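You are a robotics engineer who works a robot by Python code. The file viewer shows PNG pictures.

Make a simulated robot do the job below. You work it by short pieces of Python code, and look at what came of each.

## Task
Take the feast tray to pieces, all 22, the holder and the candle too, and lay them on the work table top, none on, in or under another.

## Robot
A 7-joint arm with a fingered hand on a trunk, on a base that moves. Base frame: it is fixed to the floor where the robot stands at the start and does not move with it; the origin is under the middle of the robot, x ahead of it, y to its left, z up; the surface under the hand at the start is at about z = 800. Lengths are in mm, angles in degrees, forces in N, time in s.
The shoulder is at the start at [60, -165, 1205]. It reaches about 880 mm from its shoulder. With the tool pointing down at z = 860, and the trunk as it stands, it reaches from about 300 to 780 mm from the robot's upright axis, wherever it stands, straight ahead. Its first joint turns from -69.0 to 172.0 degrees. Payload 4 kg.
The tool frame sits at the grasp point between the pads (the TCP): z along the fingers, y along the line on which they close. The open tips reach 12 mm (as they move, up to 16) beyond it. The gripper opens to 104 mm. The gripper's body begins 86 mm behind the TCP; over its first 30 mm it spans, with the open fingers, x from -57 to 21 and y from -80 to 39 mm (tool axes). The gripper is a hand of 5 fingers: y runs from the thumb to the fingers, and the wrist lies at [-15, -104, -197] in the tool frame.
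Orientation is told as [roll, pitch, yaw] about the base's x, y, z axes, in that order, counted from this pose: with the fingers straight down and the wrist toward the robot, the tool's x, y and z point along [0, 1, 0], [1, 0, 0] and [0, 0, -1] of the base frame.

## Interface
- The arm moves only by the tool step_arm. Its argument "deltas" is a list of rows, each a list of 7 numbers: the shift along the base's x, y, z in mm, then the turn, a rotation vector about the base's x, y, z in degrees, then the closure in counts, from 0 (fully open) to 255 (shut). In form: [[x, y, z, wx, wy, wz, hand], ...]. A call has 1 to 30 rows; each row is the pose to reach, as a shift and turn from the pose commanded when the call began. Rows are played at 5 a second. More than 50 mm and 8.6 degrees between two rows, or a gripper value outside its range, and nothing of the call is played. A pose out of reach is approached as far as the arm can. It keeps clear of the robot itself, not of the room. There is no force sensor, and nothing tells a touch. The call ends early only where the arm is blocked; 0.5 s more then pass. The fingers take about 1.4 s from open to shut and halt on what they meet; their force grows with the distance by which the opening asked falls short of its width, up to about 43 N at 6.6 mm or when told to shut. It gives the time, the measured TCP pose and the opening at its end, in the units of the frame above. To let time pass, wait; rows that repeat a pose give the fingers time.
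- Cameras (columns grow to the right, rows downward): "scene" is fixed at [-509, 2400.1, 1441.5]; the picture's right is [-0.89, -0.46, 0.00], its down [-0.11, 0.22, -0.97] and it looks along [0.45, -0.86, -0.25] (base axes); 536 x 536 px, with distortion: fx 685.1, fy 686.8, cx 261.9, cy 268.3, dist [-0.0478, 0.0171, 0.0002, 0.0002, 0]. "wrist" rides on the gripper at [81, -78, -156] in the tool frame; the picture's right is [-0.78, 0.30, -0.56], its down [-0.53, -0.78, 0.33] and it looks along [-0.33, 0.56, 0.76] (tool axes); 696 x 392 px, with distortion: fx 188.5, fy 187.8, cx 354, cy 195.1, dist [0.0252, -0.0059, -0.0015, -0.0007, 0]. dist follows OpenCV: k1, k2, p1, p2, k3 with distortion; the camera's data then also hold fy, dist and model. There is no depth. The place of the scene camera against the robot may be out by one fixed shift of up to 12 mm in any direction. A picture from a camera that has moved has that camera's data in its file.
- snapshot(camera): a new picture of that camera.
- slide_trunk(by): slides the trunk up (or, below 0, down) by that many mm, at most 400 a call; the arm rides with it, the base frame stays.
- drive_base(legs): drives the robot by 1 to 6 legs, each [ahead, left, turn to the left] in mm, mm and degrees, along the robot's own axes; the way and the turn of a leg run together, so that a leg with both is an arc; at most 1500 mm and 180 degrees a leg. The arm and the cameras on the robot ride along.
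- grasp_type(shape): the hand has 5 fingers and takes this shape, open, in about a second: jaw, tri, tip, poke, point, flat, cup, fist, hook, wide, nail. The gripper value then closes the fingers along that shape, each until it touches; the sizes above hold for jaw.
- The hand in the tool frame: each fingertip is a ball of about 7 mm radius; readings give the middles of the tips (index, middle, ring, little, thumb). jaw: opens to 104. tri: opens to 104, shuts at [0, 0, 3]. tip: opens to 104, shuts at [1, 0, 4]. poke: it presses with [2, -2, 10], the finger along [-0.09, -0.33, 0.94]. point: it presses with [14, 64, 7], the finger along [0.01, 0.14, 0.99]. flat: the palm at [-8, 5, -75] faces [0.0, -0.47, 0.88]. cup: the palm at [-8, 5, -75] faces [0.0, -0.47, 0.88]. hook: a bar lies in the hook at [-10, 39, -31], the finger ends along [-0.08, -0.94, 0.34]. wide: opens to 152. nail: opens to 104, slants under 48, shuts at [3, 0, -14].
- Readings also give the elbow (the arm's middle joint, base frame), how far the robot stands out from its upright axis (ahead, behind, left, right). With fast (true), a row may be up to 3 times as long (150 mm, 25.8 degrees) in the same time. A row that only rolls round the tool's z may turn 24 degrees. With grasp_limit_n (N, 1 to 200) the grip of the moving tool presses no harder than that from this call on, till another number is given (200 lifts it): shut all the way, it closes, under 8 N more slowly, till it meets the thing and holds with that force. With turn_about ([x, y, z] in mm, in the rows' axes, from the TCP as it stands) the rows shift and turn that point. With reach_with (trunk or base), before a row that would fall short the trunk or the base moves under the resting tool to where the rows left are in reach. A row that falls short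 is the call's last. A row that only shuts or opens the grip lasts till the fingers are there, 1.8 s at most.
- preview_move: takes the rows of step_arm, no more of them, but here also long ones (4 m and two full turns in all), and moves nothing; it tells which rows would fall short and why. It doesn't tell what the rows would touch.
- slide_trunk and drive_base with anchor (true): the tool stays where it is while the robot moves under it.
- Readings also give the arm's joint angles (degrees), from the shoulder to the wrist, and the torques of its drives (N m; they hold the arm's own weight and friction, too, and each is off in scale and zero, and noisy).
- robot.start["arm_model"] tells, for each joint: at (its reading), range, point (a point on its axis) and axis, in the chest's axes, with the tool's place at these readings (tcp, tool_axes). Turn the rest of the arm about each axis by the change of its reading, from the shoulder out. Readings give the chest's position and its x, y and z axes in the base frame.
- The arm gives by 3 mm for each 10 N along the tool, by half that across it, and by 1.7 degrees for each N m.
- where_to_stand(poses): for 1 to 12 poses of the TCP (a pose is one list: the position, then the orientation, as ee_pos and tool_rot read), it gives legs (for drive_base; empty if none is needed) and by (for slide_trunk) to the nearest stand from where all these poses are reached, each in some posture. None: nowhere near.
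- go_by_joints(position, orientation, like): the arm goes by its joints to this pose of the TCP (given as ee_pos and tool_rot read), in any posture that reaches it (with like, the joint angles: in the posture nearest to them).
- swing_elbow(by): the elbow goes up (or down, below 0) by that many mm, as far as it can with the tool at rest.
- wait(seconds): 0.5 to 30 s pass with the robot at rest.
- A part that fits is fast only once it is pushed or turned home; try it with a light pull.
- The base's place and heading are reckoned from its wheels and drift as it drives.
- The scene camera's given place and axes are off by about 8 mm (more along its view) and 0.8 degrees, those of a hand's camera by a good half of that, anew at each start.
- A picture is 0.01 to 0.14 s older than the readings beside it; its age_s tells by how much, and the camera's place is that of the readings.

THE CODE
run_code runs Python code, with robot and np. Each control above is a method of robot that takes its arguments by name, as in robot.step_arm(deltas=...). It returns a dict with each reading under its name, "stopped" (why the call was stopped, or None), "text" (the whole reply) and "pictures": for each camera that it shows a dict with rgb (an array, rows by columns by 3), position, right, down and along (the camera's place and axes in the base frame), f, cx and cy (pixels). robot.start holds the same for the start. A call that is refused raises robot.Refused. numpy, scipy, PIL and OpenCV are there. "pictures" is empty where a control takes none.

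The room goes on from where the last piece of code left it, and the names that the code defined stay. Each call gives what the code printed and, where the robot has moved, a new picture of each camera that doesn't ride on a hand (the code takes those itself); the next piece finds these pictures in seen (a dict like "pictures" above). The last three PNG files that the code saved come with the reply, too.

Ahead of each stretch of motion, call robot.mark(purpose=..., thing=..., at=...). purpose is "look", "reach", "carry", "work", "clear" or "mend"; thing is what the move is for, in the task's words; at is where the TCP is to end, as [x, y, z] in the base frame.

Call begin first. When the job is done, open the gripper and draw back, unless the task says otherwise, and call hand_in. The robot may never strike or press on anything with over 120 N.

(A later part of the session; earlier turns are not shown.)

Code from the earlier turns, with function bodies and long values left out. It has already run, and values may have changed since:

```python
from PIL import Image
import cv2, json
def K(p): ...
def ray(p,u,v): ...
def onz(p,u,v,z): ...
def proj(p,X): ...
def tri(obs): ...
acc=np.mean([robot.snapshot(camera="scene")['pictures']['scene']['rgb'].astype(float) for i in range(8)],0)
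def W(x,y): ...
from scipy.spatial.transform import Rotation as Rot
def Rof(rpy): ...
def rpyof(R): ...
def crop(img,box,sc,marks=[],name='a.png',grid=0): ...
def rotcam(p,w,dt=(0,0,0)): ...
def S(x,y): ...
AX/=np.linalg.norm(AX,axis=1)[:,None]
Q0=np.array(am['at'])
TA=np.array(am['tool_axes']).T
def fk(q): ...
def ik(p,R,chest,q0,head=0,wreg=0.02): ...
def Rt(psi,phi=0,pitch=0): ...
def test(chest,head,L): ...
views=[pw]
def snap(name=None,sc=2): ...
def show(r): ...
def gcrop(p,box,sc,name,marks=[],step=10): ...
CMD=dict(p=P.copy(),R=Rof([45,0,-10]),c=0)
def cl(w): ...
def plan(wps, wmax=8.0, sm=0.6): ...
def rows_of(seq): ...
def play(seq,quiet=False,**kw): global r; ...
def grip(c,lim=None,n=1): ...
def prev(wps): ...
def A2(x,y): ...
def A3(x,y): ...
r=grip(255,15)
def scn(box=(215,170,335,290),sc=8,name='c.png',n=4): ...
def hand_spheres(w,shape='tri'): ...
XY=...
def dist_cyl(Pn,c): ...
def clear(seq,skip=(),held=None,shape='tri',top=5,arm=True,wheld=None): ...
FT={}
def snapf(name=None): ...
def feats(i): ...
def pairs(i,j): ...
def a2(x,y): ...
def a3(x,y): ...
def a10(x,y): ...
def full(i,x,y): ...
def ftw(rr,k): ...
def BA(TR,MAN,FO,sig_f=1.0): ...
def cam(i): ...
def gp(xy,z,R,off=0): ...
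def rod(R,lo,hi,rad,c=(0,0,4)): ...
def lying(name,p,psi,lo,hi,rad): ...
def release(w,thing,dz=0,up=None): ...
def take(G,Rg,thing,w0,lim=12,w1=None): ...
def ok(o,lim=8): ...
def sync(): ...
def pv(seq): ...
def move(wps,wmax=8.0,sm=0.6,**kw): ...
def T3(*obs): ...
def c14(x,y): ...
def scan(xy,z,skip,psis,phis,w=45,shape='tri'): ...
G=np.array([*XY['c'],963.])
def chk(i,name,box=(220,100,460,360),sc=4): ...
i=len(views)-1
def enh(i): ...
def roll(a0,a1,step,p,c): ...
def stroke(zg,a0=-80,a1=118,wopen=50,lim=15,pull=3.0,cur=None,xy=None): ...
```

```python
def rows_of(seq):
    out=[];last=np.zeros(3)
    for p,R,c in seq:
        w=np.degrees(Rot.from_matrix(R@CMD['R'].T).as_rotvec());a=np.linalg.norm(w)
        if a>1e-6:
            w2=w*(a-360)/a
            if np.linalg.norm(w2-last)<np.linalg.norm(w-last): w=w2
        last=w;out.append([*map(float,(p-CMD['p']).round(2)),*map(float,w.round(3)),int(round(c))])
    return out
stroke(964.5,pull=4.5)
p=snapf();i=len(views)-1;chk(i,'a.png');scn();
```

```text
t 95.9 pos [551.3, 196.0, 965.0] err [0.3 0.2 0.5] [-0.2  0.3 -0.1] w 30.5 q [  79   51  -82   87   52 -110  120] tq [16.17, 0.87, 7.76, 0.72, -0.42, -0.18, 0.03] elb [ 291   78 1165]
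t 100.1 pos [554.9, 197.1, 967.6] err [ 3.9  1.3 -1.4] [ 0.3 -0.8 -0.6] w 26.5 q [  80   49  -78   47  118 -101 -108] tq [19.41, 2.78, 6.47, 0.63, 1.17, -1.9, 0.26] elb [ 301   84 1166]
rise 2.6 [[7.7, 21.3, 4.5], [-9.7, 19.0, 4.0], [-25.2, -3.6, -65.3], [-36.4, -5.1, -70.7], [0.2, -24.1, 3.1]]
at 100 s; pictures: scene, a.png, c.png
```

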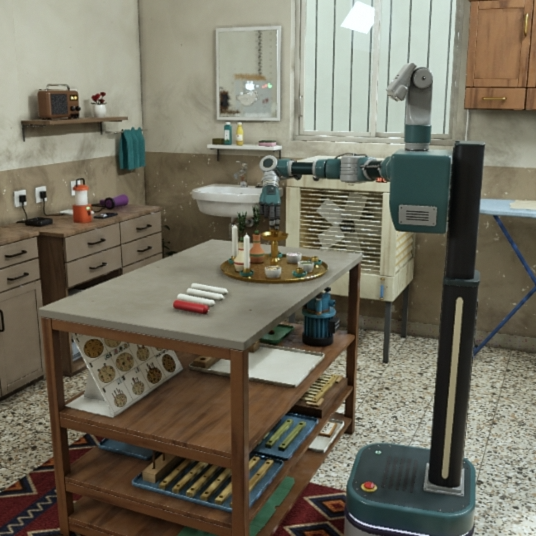

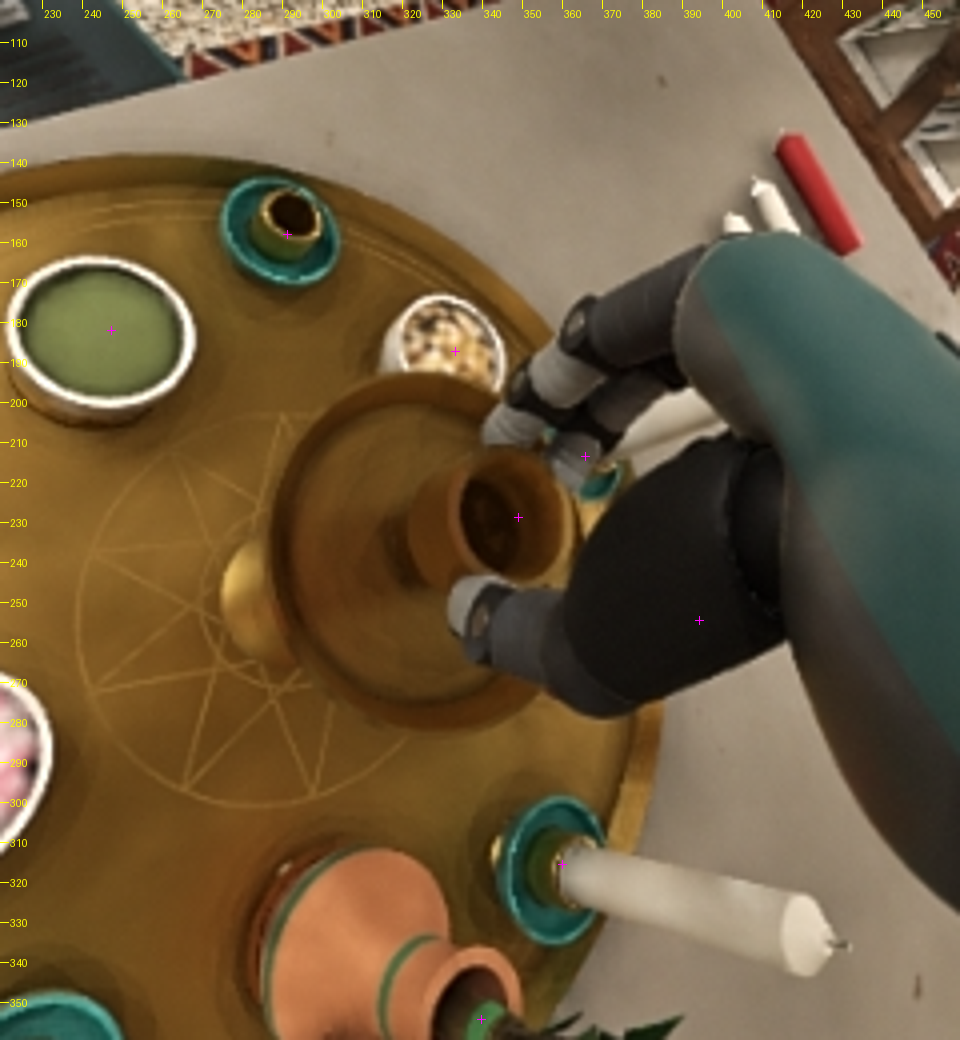

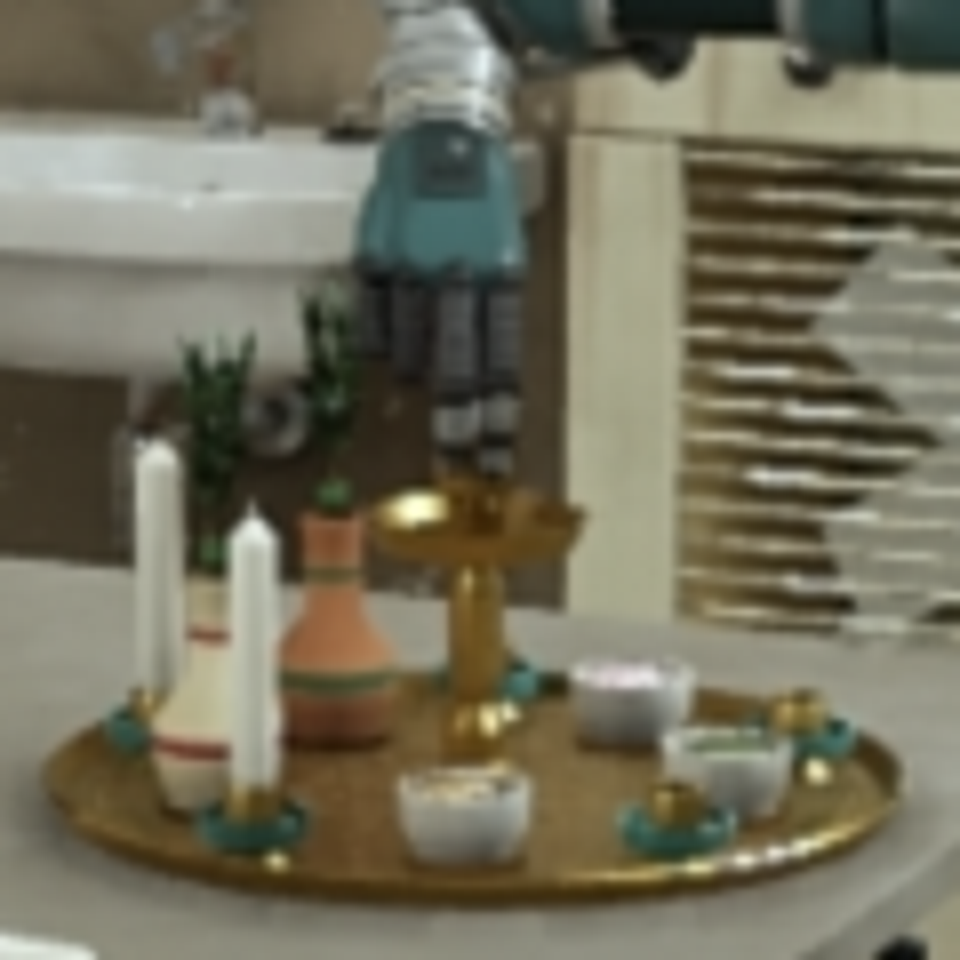

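```python
def circ(c,rad,n=90): 
    t=np.linspace(0,2*np.pi,n,endpoint=False);return np.array(c)+rad*np.c_[np.cos(t),np.sin(t),0*t]
def rectify(i,c,half=60,res=0.25):
    g=np.arange(-half,half,res);X,Y=np.meshgrid(g,g)
    v=cam(i);d=np.array(c)[:2]-v['position'][:2];d/=np.linalg.norm(d);e=np.array([d[1],-d[0]])
    Pn=np.c_[c[0]+X.ravel()*e[0]-Y.ravel()*d[0],c[1]+X.ravel()*e[1]-Y.ravel()*d[1],np.full(X.size,c[2])]
    uv=proj(v,Pn).reshape(*X.shape,2).astype(np.float32)
    return cv2.remap(v['rgb'],uv[...,0],uv[...,1],cv2.INTER_CUBIC)
n=len(views);print(n)
ims=[]
for j in (n-5,n-4,n-3,n-2,n-1):
    im=np.clip(rectify(j,[*XY['c'],969.5],75,0.3).astype(float)*1.7,0,255).astype(np.uint8).copy()
    for k in range(0,500,50): cv2.line(im,(0,k),(12,k),(255,255,0),1)
    cv2.circle(im,(250,250),2,(255,0,255),-1);ims.append(im)
ims.append(ims[0]*0)
Image.fromarray(np.vstack([np.hstack(ims[:3]),np.hstack(ims[3:])])).save('a.png')
```

```text
24
at 100 s; pictures: a.png
```

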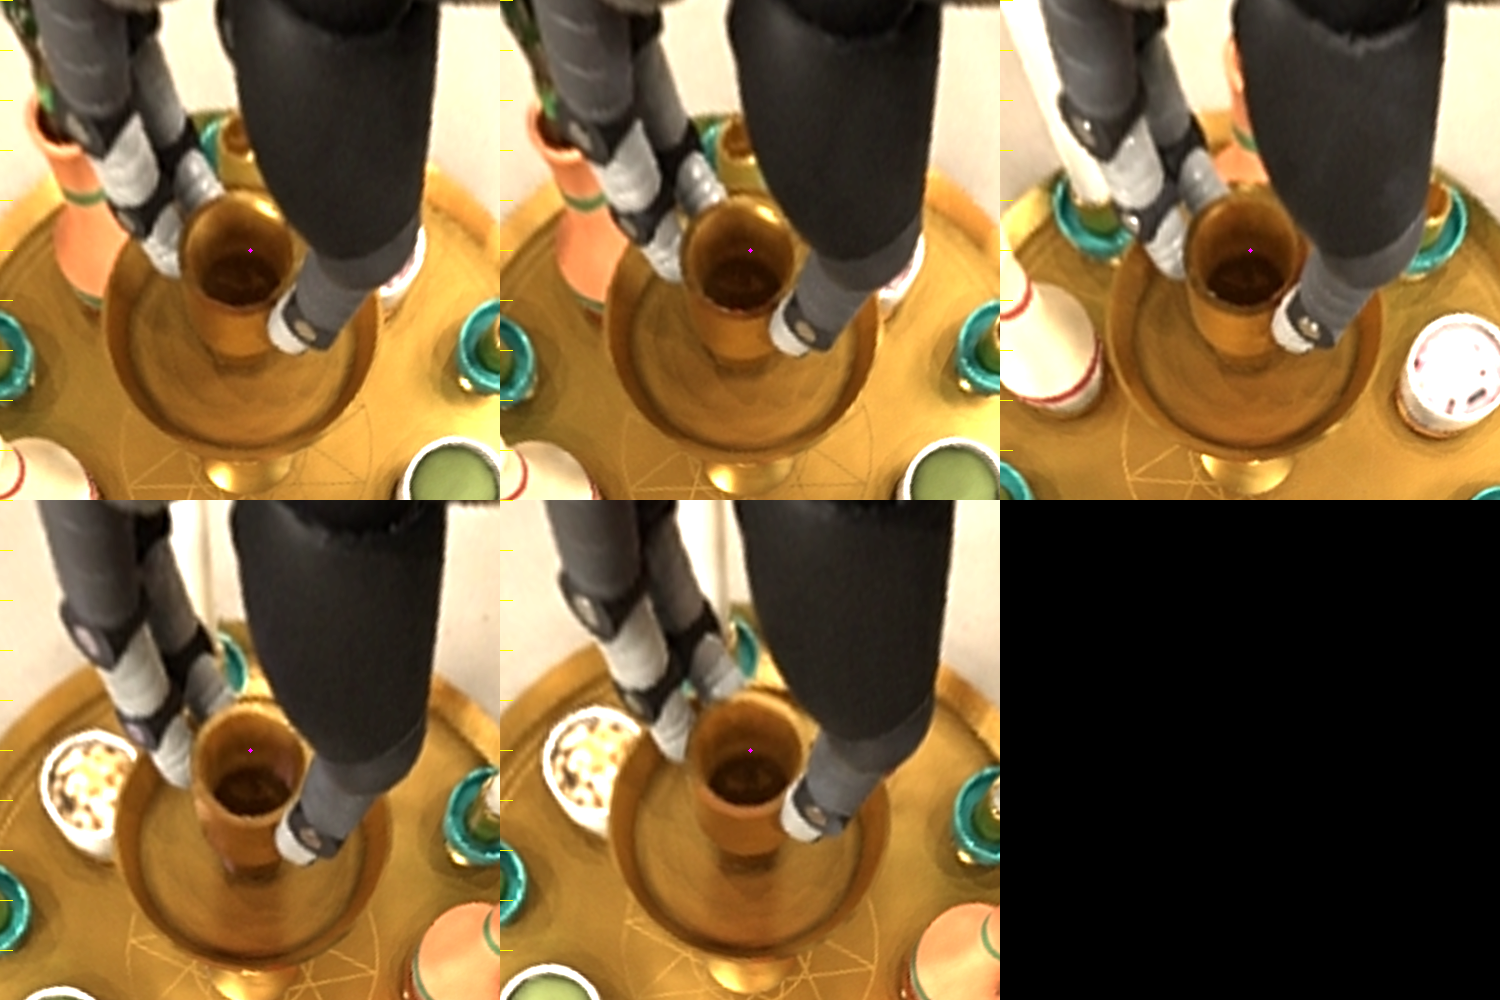

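```python
g=np.array([*XY['c'],965.])
back=[(g+[0,0,2],CMD['R'],cl(52))]*2+roll(118,20,16,g,cl(52));assert pv(back);play(back)
p=snapf();i=len(views)-1;gcrop(p,(270,170,410,300),7,'a.png')
a=scn((255,210,295,270),16,'c.png',8)
def prof(a,u0,u1,v0,v1): return a[v0:v1,u0:u1].mean((1,2))
np.set_printoptions(linewidth=200,suppress=True)
for nm,b in dict(dishL=(264,268,228,244),dishR=(280,285,228,244),sock=(272,277,219,238),knob=(272,277,254,270)).items():
    print(nm);print(prof(acc,*b).round());print(prof(a,*b).round())
```

```text
t 102.7 pos [551.2, 197.2, 965.1] err [0.2 1.4 0.1] [-0.1 -0.1 -0.2] w 52.0 q [ 77  74 -84  97  76 -49  17] tq [11.74, 3.08, 8.89, -0.04, -0.09, 0.68, -0.01] elb [ 190  -14 1184]
dishL
[ 43.  43.  42.  94. 197. 230. 219. 146.  72.  59.  62.  61.  57.  59.  72.  82.]
[ 66.  46.  41.  94. 196. 231. 219. 146.  73.  62.  65.  64.  57.  59.  72.  82.]
dishR
[58. 59. 61. 69. 73. 67. 61. 64. 68. 61. 59. 60. 64. 65. 65. 65.]
[70. 63. 64. 69. 62. 50. 48. 60. 69. 63. 60. 62. 65. 66. 66. 65.]
sock
[59. 57. 54. 52. 50. 43. 41. 62. 65. 65. 67. 68. 63. 47. 56. 54. 52. 51. 60.]
[ 48.  48.  48.  45.  65. 125. 114.  72.  62.  65.  66.  65.  59.  55.  54.  45.  44.  46.  58.]
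knob
[ 71.  66.  60.  65. 106. 133. 133. 103.  69.  63.  61.  87. 148. 139. 156. 150.]
[ 70.  66.  59.  63. 105. 135. 134. 101.  65.  60.  59.  92. 164. 153. 175. 167.]
at 103 s; pictures: scene, a.png, c.png
```

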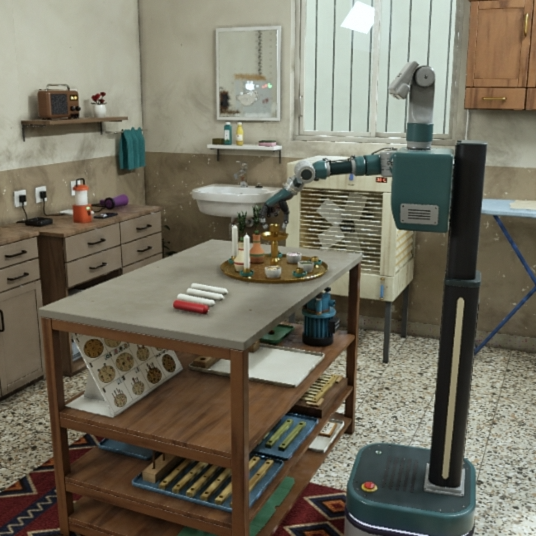

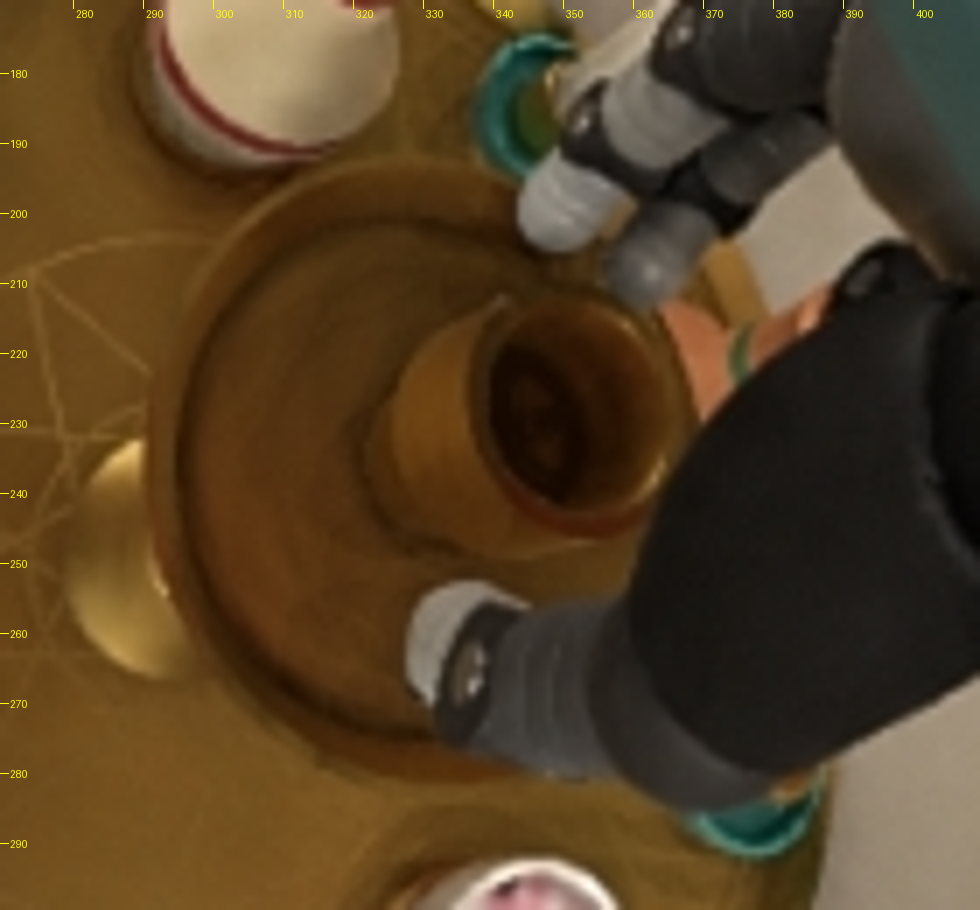

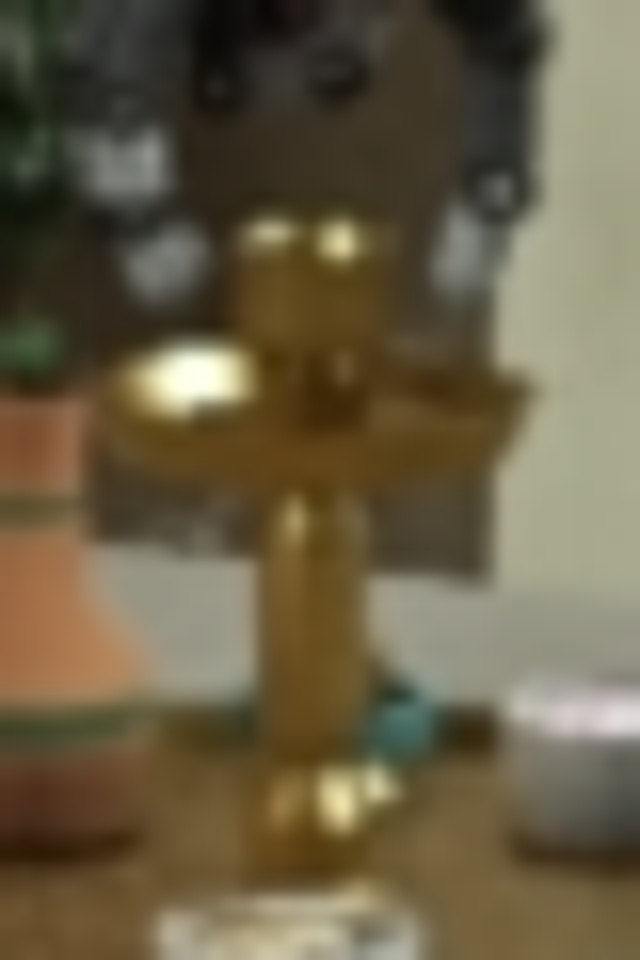

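```python
import matplotlib; matplotlib.use('Agg'); import matplotlib.pyplot as plt
fig,ax=plt.subplots(2,1,figsize=(14,9))
for j in (21,len(views)-1):
    im=rectify(j,[*XY['c'],969.5],75,0.1).astype(float).mean(2)
    ax[0].plot(np.arange(1500)*.1-75,im[:,690:760].mean(1),label=str(j))
    ax[1].plot(np.arange(1500)*.1-75,np.gradient(im[:,690:760].mean(1)),label=str(j))
ax[0].legend();ax[0].grid();ax[1].grid();[a_.set_xlim(-25,75) for a_ in ax];plt.tight_layout();plt.savefig('a.png');plt.close()
```

```text
Traceback (most recent call last):
  File "code48", line 2, in <module>
    import matplotlib; matplotlib.use('Agg'); import matplotlib.pyplot as plt
    ^^^^^^^^^^^^^^^^^
ModuleNotFoundError: No module named 'matplotlib'
at 103 s; pictures: none, as the robot has not moved
```

```python
from scipy.signal import find_peaks
from scipy.ndimage import gaussian_filter1d
def edges(j,c=None):
    im=rectify(j,c or [*XY['c'],969.5],75,0.1).astype(float).mean(2)
    pr=im[:,690:760].mean(1);g=gaussian_filter1d(pr,4,order=1)*10;x=np.arange(1500)*.1-75
    pk,_=find_peaks(abs(g),height=2.0);print(j,[(round(x[k],1),round(g[k])) for k in pk if x[k]>-25])
for j in (19,20,21,24,22,23): edges(j)
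```

```text
19 [(np.float64(-20.0), -12), (np.float64(-17.8), 28), (np.float64(-14.8), -16), (np.float64(-9.8), -5), (np.float64(-6.8), -5), (np.float64(0.7), -4), (np.float64(11.6), -3), (np.float64(16.6), 18), (np.float64(19.8), 14), (np.float64(31.4), -14), (np.float64(34.3), -4), (np.float64(35.8), 3), (np.float64(38.0), 7), (np.float64(49.3), 2), (np.float64(57.1), -8), (np.float64(60.0), 12), (np.float64(62.0), -2), (np.float64(63.4), 15), (np.float64(65.7), 5), (np.float64(67.9), 3), (np.float64(72.5), -13), (np.float64(73.8), 3)]
20 [(np.float64(-20.4), 3), (np.float64(-18.4), -14), (np.float64(-16.4), 28), (np.float64(-13.4), -16), (np.float64(-6.8), -4), (np.float64(-4.4), -3), (np.float64(1.9), -5), (np.float64(12.6), -3), (np.float64(17.9), 17), (np.float64(20.9), 14), (np.float64(32.5), -13), (np.float64(35.2), -3), (np.float64(38.6), 6), (np.float64(46.4), 2), (np.float64(57.7), -8), (np.float64(59.0), -6), (np.float64(60.8), 14), (np.float64(64.0), 17), (np.float64(65.1), -6), (np.float64(66.3), 5), (np.float64(68.3), 3), (np.float64(72.8), -14), (np.float64(74.3), 2)]
21 [(np.float64(-23.6), 2), (np.float64(-21.0), -18), (np.float64(-17.7), -9), (np.float64(-14.2), -10), (np.float64(-9.2), -4), (np.float64(-6.2), -3), (np.float64(1.3), -5), (np.float64(11.1), -2), (np.float64(16.5), 16), (np.float64(19.8), 17), (np.float64(27.3), -2), (np.float64(31.5), -12), (np.float64(34.1), -3), (np.float64(37.9), 7), (np.float64(56.8), -9), (np.float64(58.1), -8), (np.float64(60.0), 15), (np.float64(63.4), 20), (np.float64(64.7), -6), (np.float64(67.5), 4), (np.float64(69.7), -2), (np.float64(72.9), -9)]
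24 [(np.float64(-23.8), 3), (np.float64(-21.1), -35), (np.float64(-18.7), 8), (np.float64(-14.7), -6), (np.float64(-9.6), -4), (np.float64(-7.7), -4), (np.float64(-0.2), -5), (np.float64(4.8), 2), (np.float64(10.6), -2), (np.float64(15.4), 13), (np.float64(18.7), 19), (np.float64(22.9), -2), (np.float64(26.6), -2), (np.float64(30.6), -10), (np.float64(34.9), -7), (np.float64(36.7), 7), (np.float64(56.2), -8), (np.float64(57.9), -7), (np.float64(59.6), 13), (np.float64(63.0), 23), (np.float64(64.4), -9), (np.float64(67.6), 3), (np.float64(72.7), -11)]
22 [(np.float64(-24.5), 8), (np.float64(-21.3), 8), (np.float64(-18.2), 8), (np.float64(-16.1), -31), (np.float64(-14.1), 33), (np.float64(-11.3), -30), (np.float64(-5.6), -5), (np.float64(-2.6), -3), (np.float64(1.2), 3), (np.float64(5.0), -6), (np.float64(10.0), 2), (np.float64(14.6), -3), (np.float64(19.6), 37), (np.float64(22.5), -11), (np.float64(34.6), -6), (np.float64(40.8), 5), (np.float64(60.2), -11), (np.float64(63.0), 6), (np.float64(66.2), 41), (np.float64(67.5), -12), (np.float64(68.8), 8), (np.float64(70.7), 11), (np.float64(73.1), 9)]
23 [(np.float64(-24.5), 9), (np.float64(-22.2), 9), (np.float64(-19.6), -12), (np.float64(-17.5), 13), (np.float64(-15.0), -24), (np.float64(-9.6), -5), (np.float64(-7.7), -5), (np.float64(-2.3), 3), (np.float64(0.7), -5), (np.float64(9.4), 3), (np.float64(11.7), -4), (np.float64(16.6), 31), (np.float64(19.9), -12), (np.float64(31.3), -14), (np.float64(34.2), 2), (np.float64(37.4), 7), (np.float64(57.2), -10), (np.float64(60.4), 3), (np.float64(62.3), 27), (np.float64(64.0), 15), (np.float64(67.4), 8), (np.float64(70.1), 8), (np.float64(72.3), -36), (np.float64(74.1), 4)]
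at 103 s; pictures: none, as the robot has not moved
```

```python
def stroke(zg,a0=-80,a1=112,wopen=50,lim=15,pull=4.0,cur=None,xy=None,opened=False,step=11):
    xy=XY['c'] if xy is None else xy
    cur=rpyof(CMD['R'])[2] if cur is None else cur
    g=np.array([*xy,zg])
    back=([] if opened else [(CMD['p']-[0,0,pull/2],CMD['R'],cl(wopen))]*2)+roll(cur,a0,16,g,cl(wopen))
    assert pv(back);play(back,quiet=True)
    grip(255,lim);z0=r['ee_pos'][2]
    fw=roll(a0,a1,step,g,255);n=len(fw)
    fw=[(p+[0,0,pull*(0.4+0.6*(k+1)/n)],R,c) for k,(p,R,c) in enumerate(fw)]
    play_roll(fw);print('rise',round(r['ee_pos'][2]-z0,1),r['fingertips'])
def play_roll(fw):
    assert pv(fw);play(fw)
try: stroke(965.,opened=True,pull=5)
except robot.Refused as e: print(e)
p=snapf();i=len(views)-1;gcrop(p,(270,170,410,300),7,'a.png');edges(i)
```

```text
t 106.7 pos [550.8, 194.2, 966.4] err [-0.2 -1.6  1.4] [-0.1  0.5  0. ] w 29.9 q [  78   51  -81   87   52 -110  120] tq [16.47, 1.08, 7.63, 0.87, -0.47, -0.17, 0.07] elb [ 290   76 1163]
t 111.0 pos [553.8, 197.0, 967.7] err [ 2.8  1.2 -2.3] [ 0.2 -0.9 -0.2] w 28.2 q [  79   52  -78   50  119  -96 -103] tq [18.48, 2.85, 6.58, 0.89, 1.41, -2.13, 0.31] elb [ 292   74 1170]
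rise 1.3 [[8.0, 21.6, 3.9], [-9.1, 20.1, 3.9], [-25.0, -3.8, -66.3], [-36.6, -6.0, -71.0], [-1.4, -23.5, 2.9]]
25 [(np.float64(-23.3), 14), (np.float64(-18.0), -19), (np.float64(-15.6), 15), (np.float64(-13.0), -20), (np.float64(-7.6), -7), (np.float64(-0.7), 2), (np.float64(2.7), -6), (np.float64(13.8), -4), (np.float64(18.5), 28), (np.float64(21.6), -15), (np.float64(33.0), -12), (np.float64(39.2), 7), (np.float64(58.9), -11), (np.float64(62.2), 4), (np.float64(64.1), 21), (np.float64(65.8), 23), (np.float64(69.1), 11), (np.float64(71.7), 9), (np.float64(74.0), -46)]
at 111 s; pictures: scene, a.png
```

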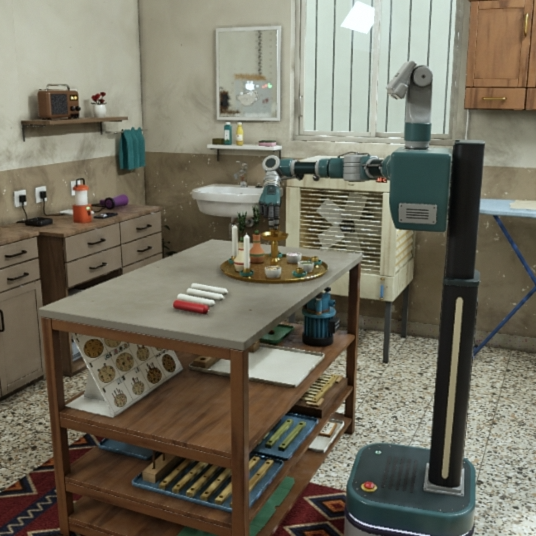

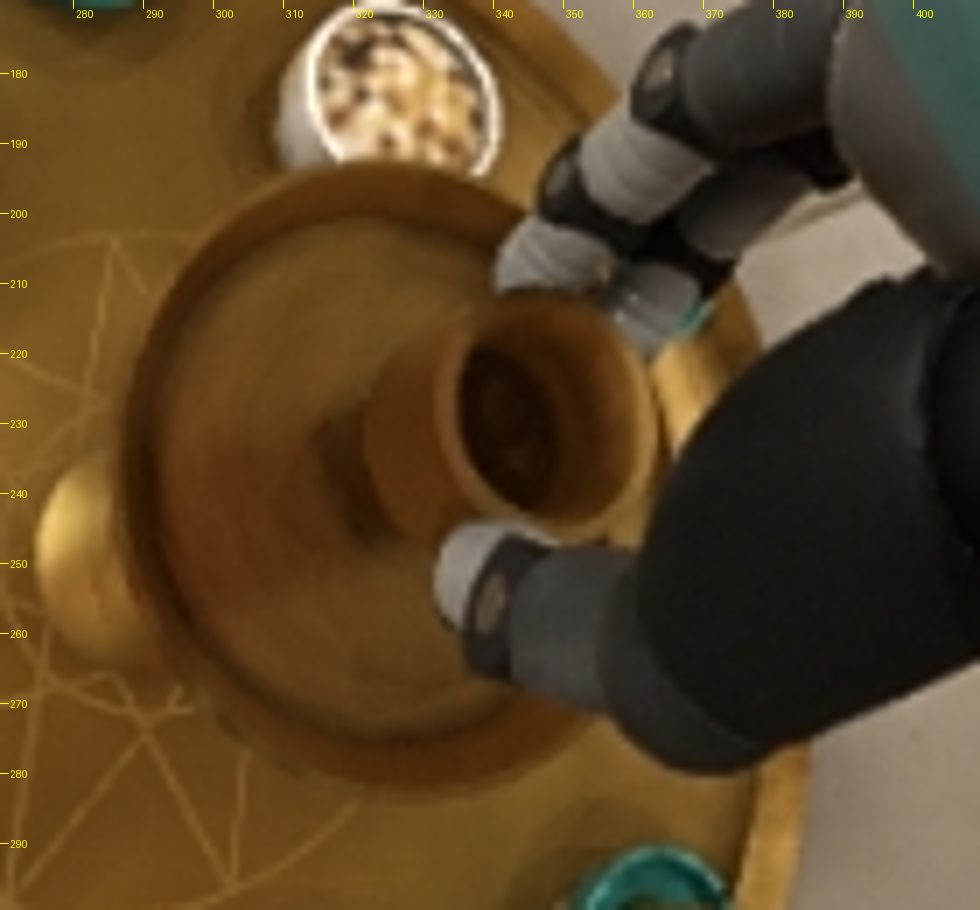

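```python
def enh2(j,z,half=55,res=0.22,s=22,gain=700):
    a=rectify(j,[*XY['c'],z],half,res).astype(float);g=a.mean(2)+5
    h=cv2.GaussianBlur(g,(0,0),2)/cv2.GaussianBlur(g,(0,0),s);return np.clip(128+(h-1)*gain,0,255)
Image.fromarray(np.vstack([np.hstack([enh2(j,930) for j in (19,21,24)]),np.hstack([enh2(j,930) for j in (22,23,25)])]).astype(np.uint8)).save('a.png')
def col(j,z,half=55,res=0.22): return np.clip(rectify(j,[*XY['c'],z],half,res)*2.0,0,255)
Image.fromarray(np.vstack([np.hstack([col(j,950,30,.12) for j in (19,21,24)]),np.hstack([col(j,950,30,.12) for j in (22,23,25)])]).astype(np.uint8)).save('b.png')
```

```text
at 111 s; pictures: a.png, b.png
```

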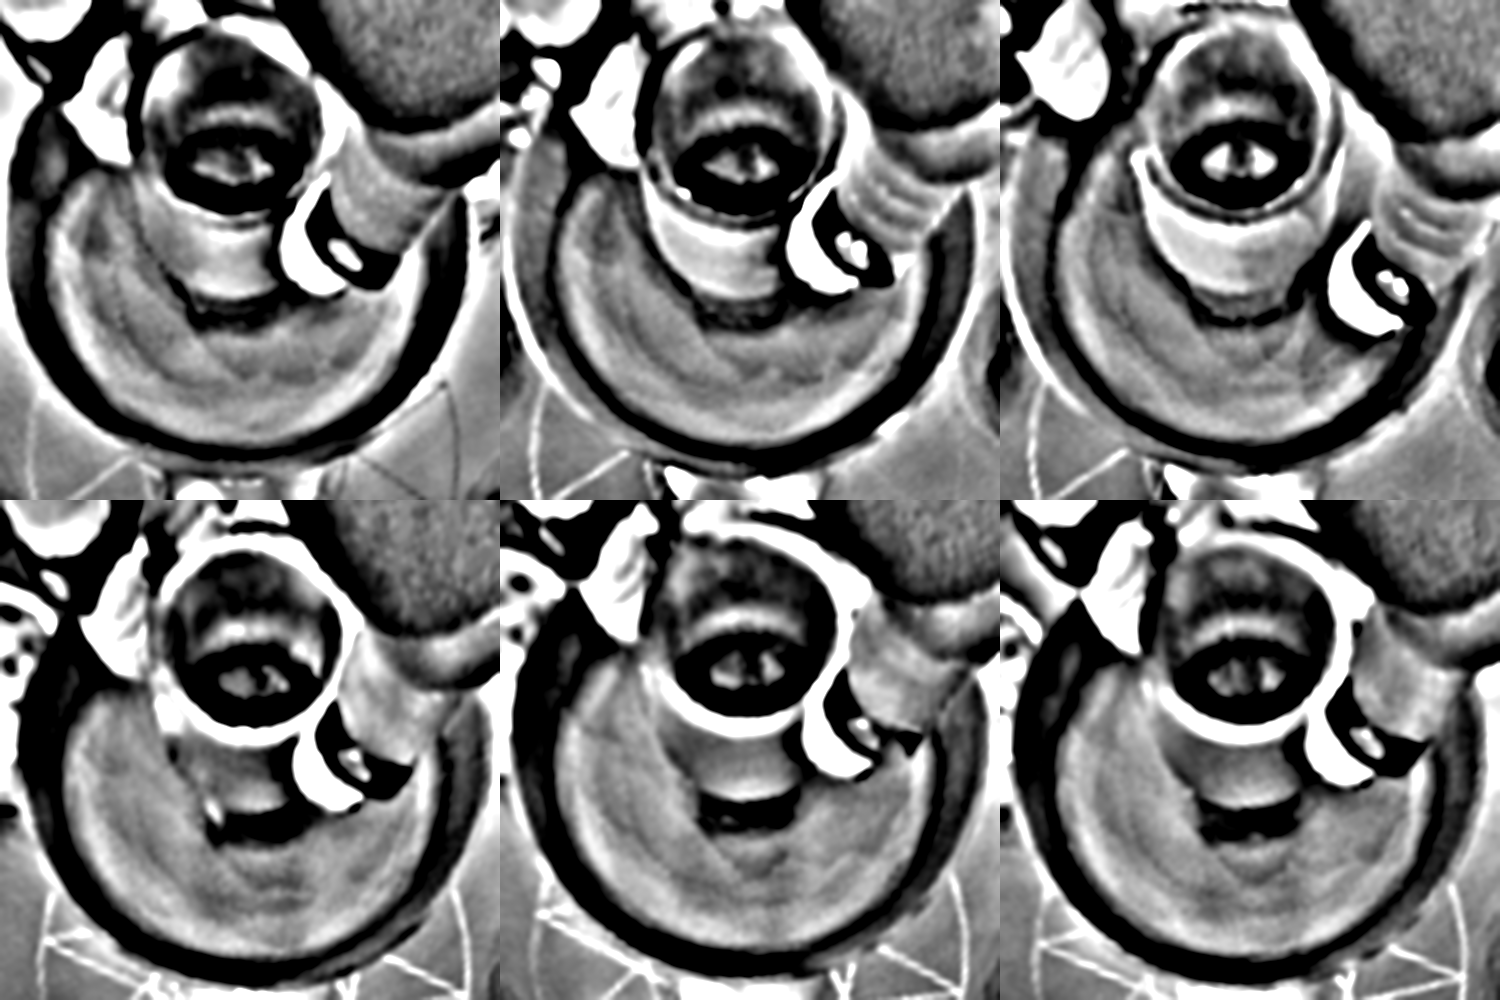

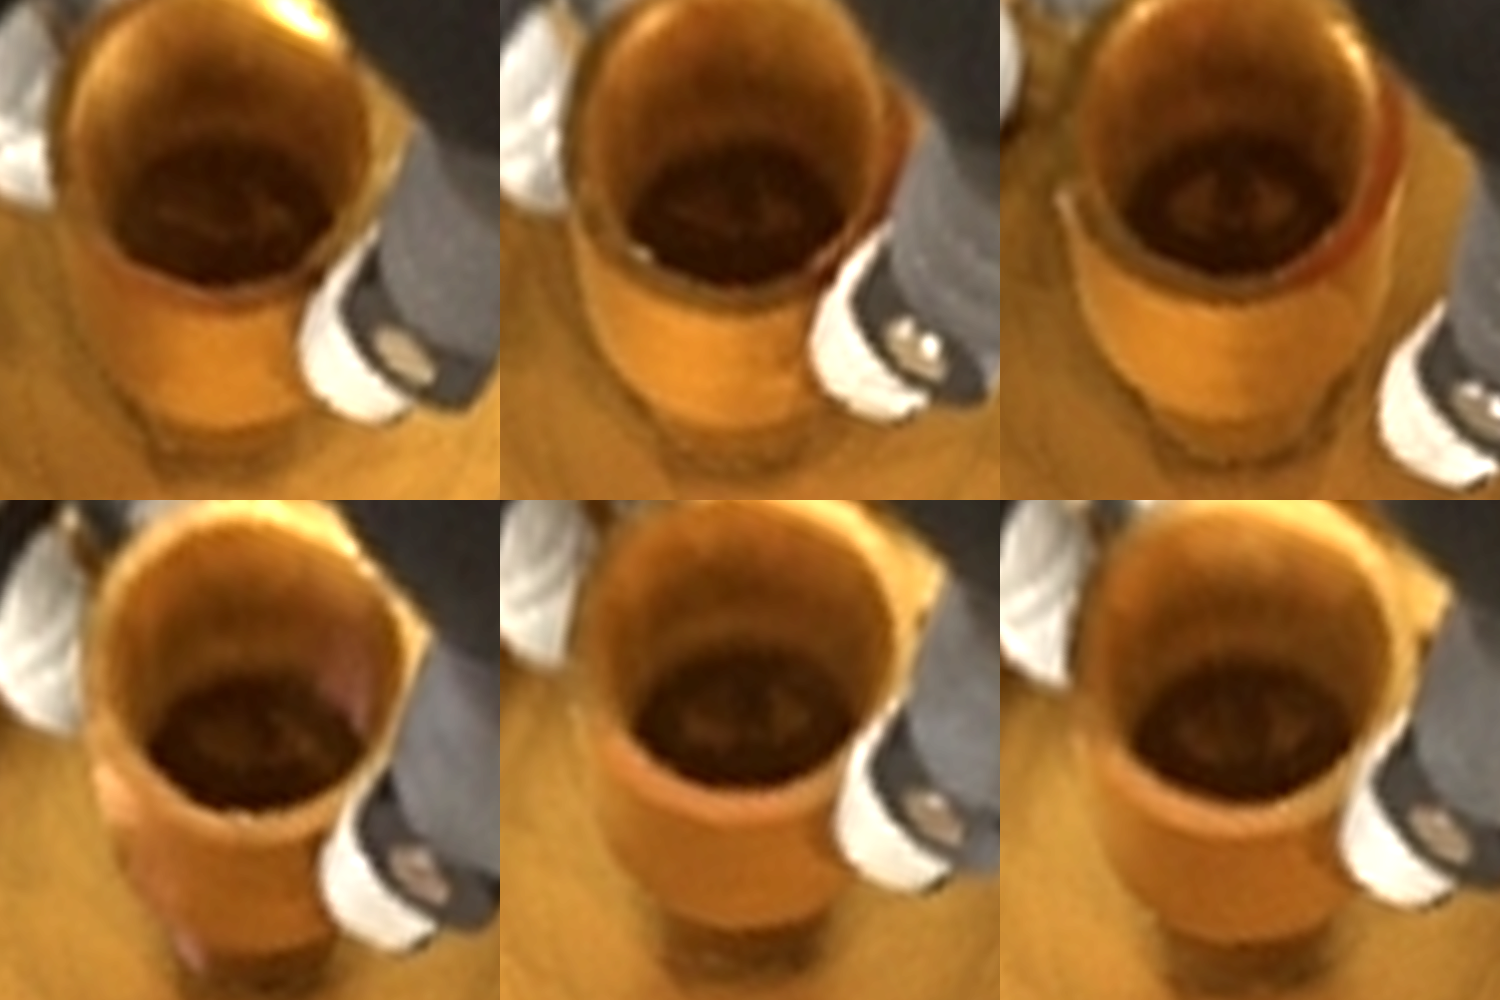

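```python
def jacF(rr,dt):
    q=np.array(rr['joint angles']);Hc=np.array(rr['chest axes']).T
    p0,Rr,_=fk(q);J=np.zeros((6,7))
    for k in range(7):
        d=np.zeros(7);d[k]=0.01;p1,R1,_=fk(q+d)
        J[:3,k]=Hc@(p1-p0)/1000/np.radians(.01);J[3:,k]=Hc@Rot.from_matrix(R1@Rr.T).as_rotvec()/np.radians(.01)
    Wt=1/np.array([.8,.8,.5,.5,.12,.12,.06])
    return np.linalg.lstsq(J[:3].T*Wt[:,None],np.array(dt)*Wt,rcond=None)[0].round(1)
g=np.array([551.3,195.8,963.])
robot.mark(purpose='work',thing='holder socket',at=[551,196,975])
back=[(CMD['p']-[0,0,3],CMD['R'],cl(50))]*2+roll(112,0,16,g,cl(50));assert pv(back);play(back,quiet=True)
grip(255,25);t0=np.array(r['joint torques']);z0=r['ee_pos'][2];print(r['fingertips'])
for dz in (7,11):
    move([(g+[0,0,dz],None,255,3)]);print('rise',round(r['ee_pos'][2]-z0,1),'F',jacF(r,np.array(r['joint torques'])-t0),r['fingertips'])
    if r['ee_pos'][2]-z0>4: break
p=snapf();i=len(views)-1;gcrop(p,(250,150,420,310),6,'a.png');a=scn();
for nm,b in dict(dishL=(264,268,228,244),knob=(272,277,254,270),tray=(280,296,274,286)).items():
    print(nm);print(prof(acc,*b).round());print(prof(a,*b).round())
```

```text
t 115.6 pos [551.9, 197.1, 962.9] err [ 0.6  1.3 -0.1] [-0.3 -0.2 -0.3] w 26.4 q [ 75  73 -82 101  57 -57  48] tq [12.21, 3.82, 8.21, 0.29, -0.38, 0.23, 0.01] elb [ 200   -9 1184]
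[[9.2, 22.6, 3.5], [-8.5, 21.7, 3.7], [-25.6, -6.8, -61.5], [-36.1, -7.7, -65.5], [0.9, -22.0, 2.6]]
t 116.6 pos [552.5, 195.9, 964.0] err [ 1.2  0.1 -6. ] [-0.3  0.  -0.4] w 25.7 q [ 75  73 -82 102  58 -58  48] tq [17.89, 5.17, 13.37, 0.81, -0.96, 0.91, 0.06] elb [ 200   -9 1185]
rise 1.1 F [-1.7 -0.6 12.7] [[9.2, 22.6, 3.5], [-8.0, 21.3, 4.3], [-25.0, -4.9, -65.0], [-37.1, -6.3, -69.9], [0.9, -22.0, 2.6]]
t 117.4 pos [552.6, 195.2, 963.8] err [  1.3  -0.6 -10.2] [-0.4  0.1 -0.3] w 24.2 q [ 75  73 -82 102  58 -58  49] tq [22.46, 5.68, 17.38, 0.57, -1.64, 1.62, 0.16] elb [ 197   -9 1186]
rise 0.9 F [-0.6 -1.1 21.3] [[9.2, 22.6, 3.5], [-8.3, 22.6, 5.1], [-25.4, -4.1, -64.8], [-37.1, -6.3, -69.9], [0.9, -22.0, 2.6]]
dishL
[ 43.  43.  42.  94. 197. 230. 219. 146.  72.  59.  62.  61.  57.  59.  72.  82.]
[ 56.  43.  39.  92. 194. 229. 218. 144.  72.  62.  65.  63.  56.  58.  69.  80.]
knob
[ 71.  66.  60.  65. 106. 133. 133. 103.  69.  63.  61.  87. 148. 139. 156. 150.]
[ 70.  65.  59.  62. 104. 134. 132. 100.  64.  59.  58.  91. 163. 153. 174. 166.]
tray
[ 89.  85.  84.  84.  92. 109.  63.  40.  47.  77. 107. 117.]
[ 84.  82.  81.  80.  85.  94.  57.  39.  45.  74. 103. 113.]
at 117 s; pictures: scene, a.png, c.png
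```

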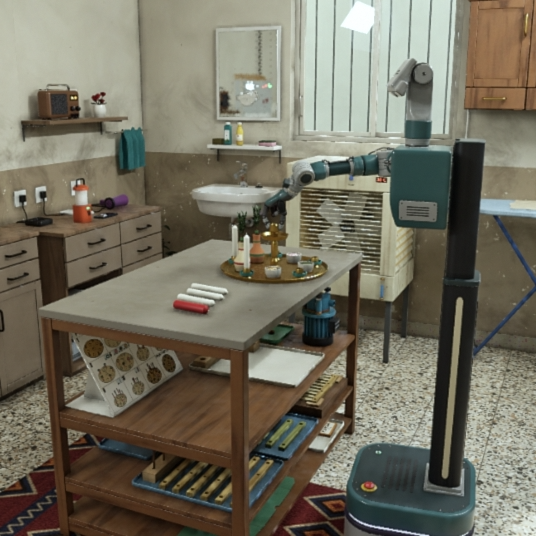

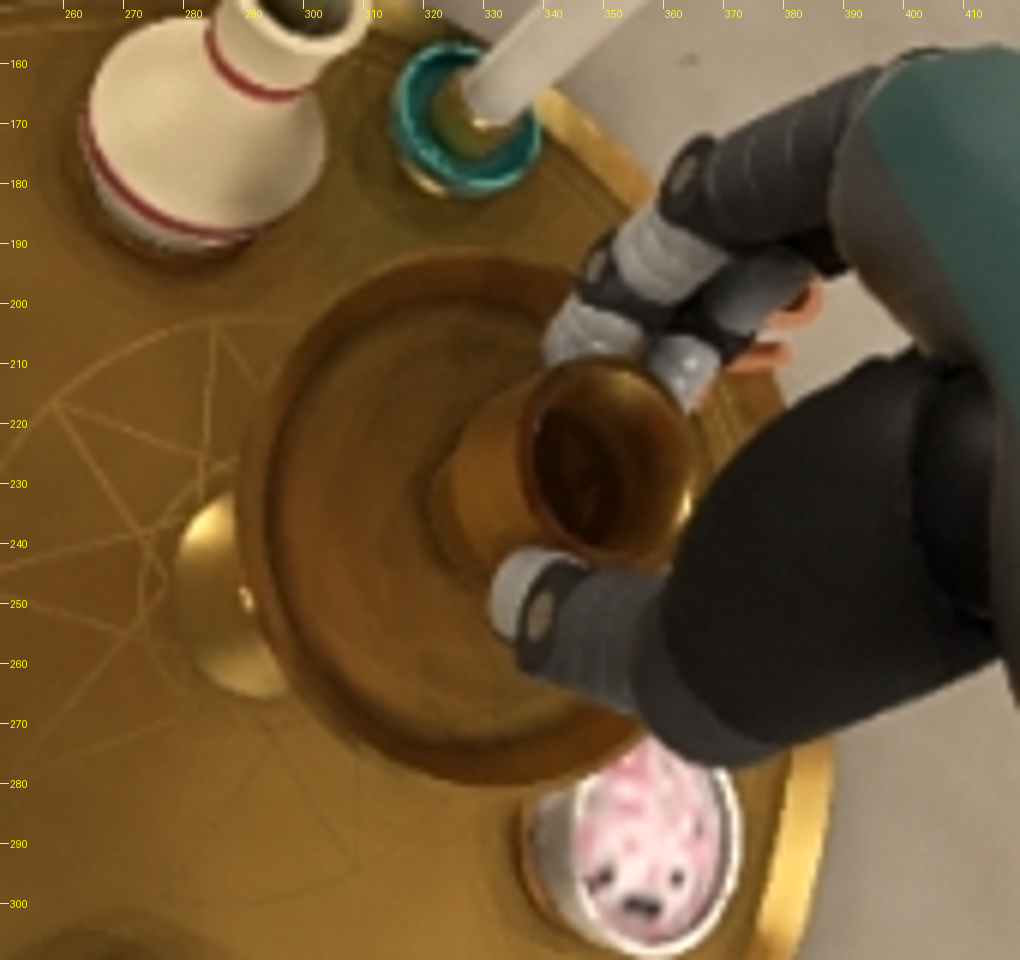

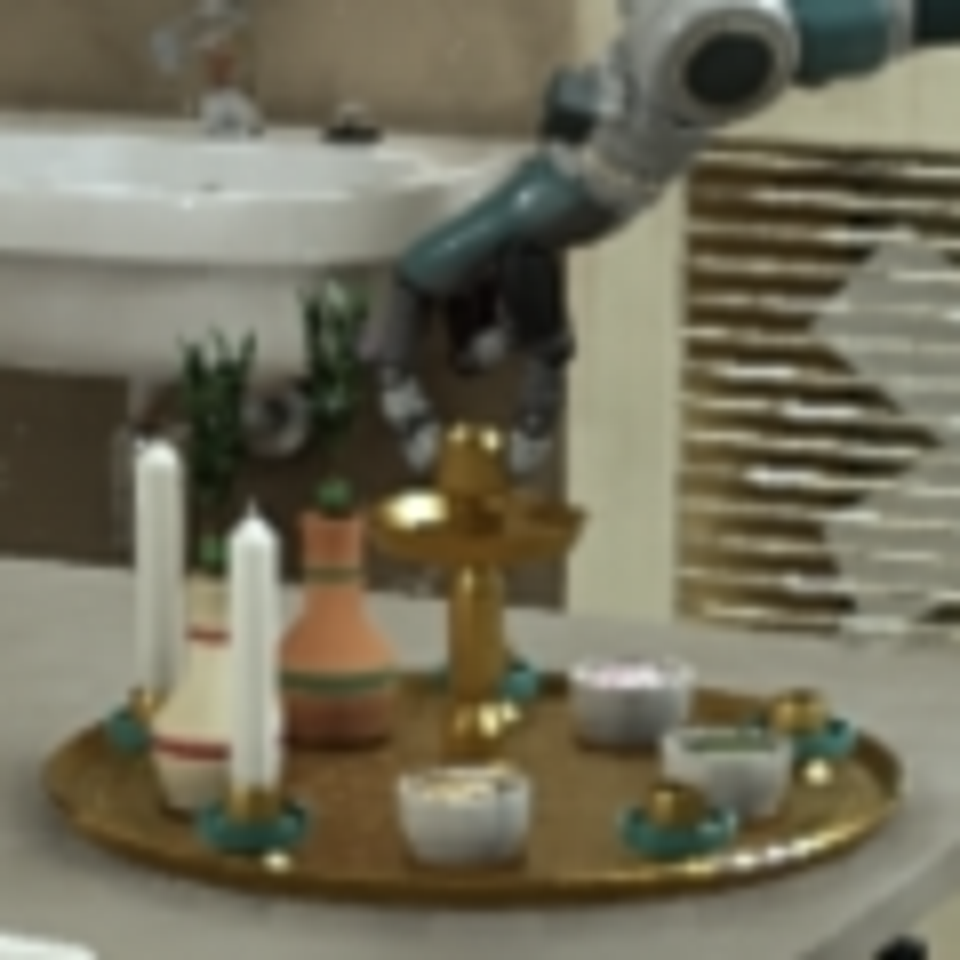

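```python
print(prof(a,272,277,219,238).round());edges(len(views)-1)
move([(g+[0,0,2],None,255,5)])
p=snapf();edges(len(views)-1);a2_=scn((255,210,295,270),16,'c.png',8);print(prof(a2_,272,277,219,238).round())
# gravity model of the wrist from free poses
def wr(rr):
    q=np.array(rr['joint angles']);Hc=np.array(rr['chest axes']).T
    R=np.eye(3);ax=[]
    for k in range(7):
        ax.append(Hc@R@AX[k]);R=R@Rot.from_rotvec(AX[k]*np.radians(q[k]-Q0[k])).as_matrix()
    return np.array(ax),Hc@R@TA
A=[];b=[]
def rowsA(rr):
    ax,Rr=wr(rr);return np.array([np.r_[[ax[k]@np.cross(Rr[:,m],[0,0,1.]) for m in range(3)],np.eye(3)[k-4]] for k in (4,5,6)])
for j in (10,12,13,14,17,24): A.append(rowsA(FT[j]));b+=FT[j]['joint torques'][4:]
A=np.vstack(A);gm=np.linalg.lstsq(A,b,rcond=None)[0];print(gm.round(2),(A@gm-b).round(2))
for j in range(19,len(views)):
    ax,_=wr(FT[j]);res=np.array(FT[j]['joint torques'][4:])-rowsA(FT[j])@gm
    print(j,FT[j]['tool_rot'][2],res.round(2),'moment about wrist',np.linalg.solve(ax[4:],res).round(2))
```

```text
[ 46.  47.  46.  52.  91. 126. 105.  75.  68.  70.  71.  70.  62.  57.  55.  45.  45.  47.  58.]
26 [(np.float64(-21.6), -13), (np.float64(-19.3), 7), (np.float64(-15.9), -6), (np.float64(-11.6), -4), (np.float64(-9.5), -5), (np.float64(-0.7), -4), (np.float64(10.0), -3), (np.float64(15.4), 12), (np.float64(18.7), 21), (np.float64(24.4), 2), (np.float64(30.6), -13), (np.float64(35.1), -6), (np.float64(37.2), 8), (np.float64(49.2), 2), (np.float64(50.2), 2), (np.float64(57.1), -9), (np.float64(58.4), -8), (np.float64(60.1), 20), (np.float64(61.9), -3), (np.float64(63.3), 33), (np.float64(64.6), -27), (np.float64(71.9), -4)]
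t 118.1 pos [552.5, 195.6, 963.7] err [ 1.2 -0.2 -1.3] [-0.3 -0.4 -0.5] w 24.1 q [ 75  73 -82 102  57 -58  49] tq [16.67, 2.97, 12.66, 1.33, -0.73, 1.33, 0.06] elb [ 197   -9 1186]
27 [(np.float64(-24.2), -5), (np.float64(-21.4), -13), (np.float64(-19.5), 7), (np.float64(-16.3), -7), (np.float64(-10.8), -4), (np.float64(-7.7), -3), (np.float64(-0.4), -4), (np.float64(9.9), -4), (np.float64(14.9), 10), (np.float64(18.4), 23), (np.float64(30.4), -13), (np.float64(34.9), -5), (np.float64(37.0), 7), (np.float64(49.0), 3), (np.float64(56.7), -9), (np.float64(58.0), -7), (np.float64(59.8), 18), (np.float64(61.7), -4), (np.float64(63.1), 20), (np.float64(64.5), -8), (np.float64(66.5), -2), (np.float64(71.7), -4)]
[ 47.  47.  47.  51.  88. 126. 104.  71.  64.  66.  66.  66.  59.  57.  55.  45.  45.  46.  58.]
[ 0.25  0.79  1.01 -0.15 -0.09 -0.1 ] [-0.03  0.04  0.05 -0.01 -0.   -0.03 -0.   -0.05 -0.06 -0.01 -0.    0.04  0.04 -0.04 -0.06  0.01  0.05  0.06]
19 -19.7 [ 0.3  -0.22 -0.  ] moment about wrist [ 0.04  0.39 -0.06]
20 -20.2 [-0.08 -0.26  0.01] moment about wrist [-0.2   0.07 -0.17]
21 19.6 [0.43 0.14 0.02] moment about wrist [0.43 0.18 0.33]
22 114.6 [ 1.04 -0.73  0.1 ] moment about wrist [0.95 0.87 0.19]
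23 117.4 [ 0.66 -1.4   0.21] moment about wrist [0.5  1.41 0.52]
24 19.8 [-0.01 -0.05 -0.06] moment about wrist [-0.04  0.06  0.07]
25 111.8 [ 0.85 -1.7   0.26] moment about wrist [0.64 1.68 0.7 ]
26 -0.3 [-1.17  1.04  0.11] moment about wrist [-0.09 -1.77 -0.18]
27 -0.5 [-0.26  0.75  0.  ] moment about wrist [ 0.28 -0.72  0.22]
at 118 s; pictures: scene, c.png
```

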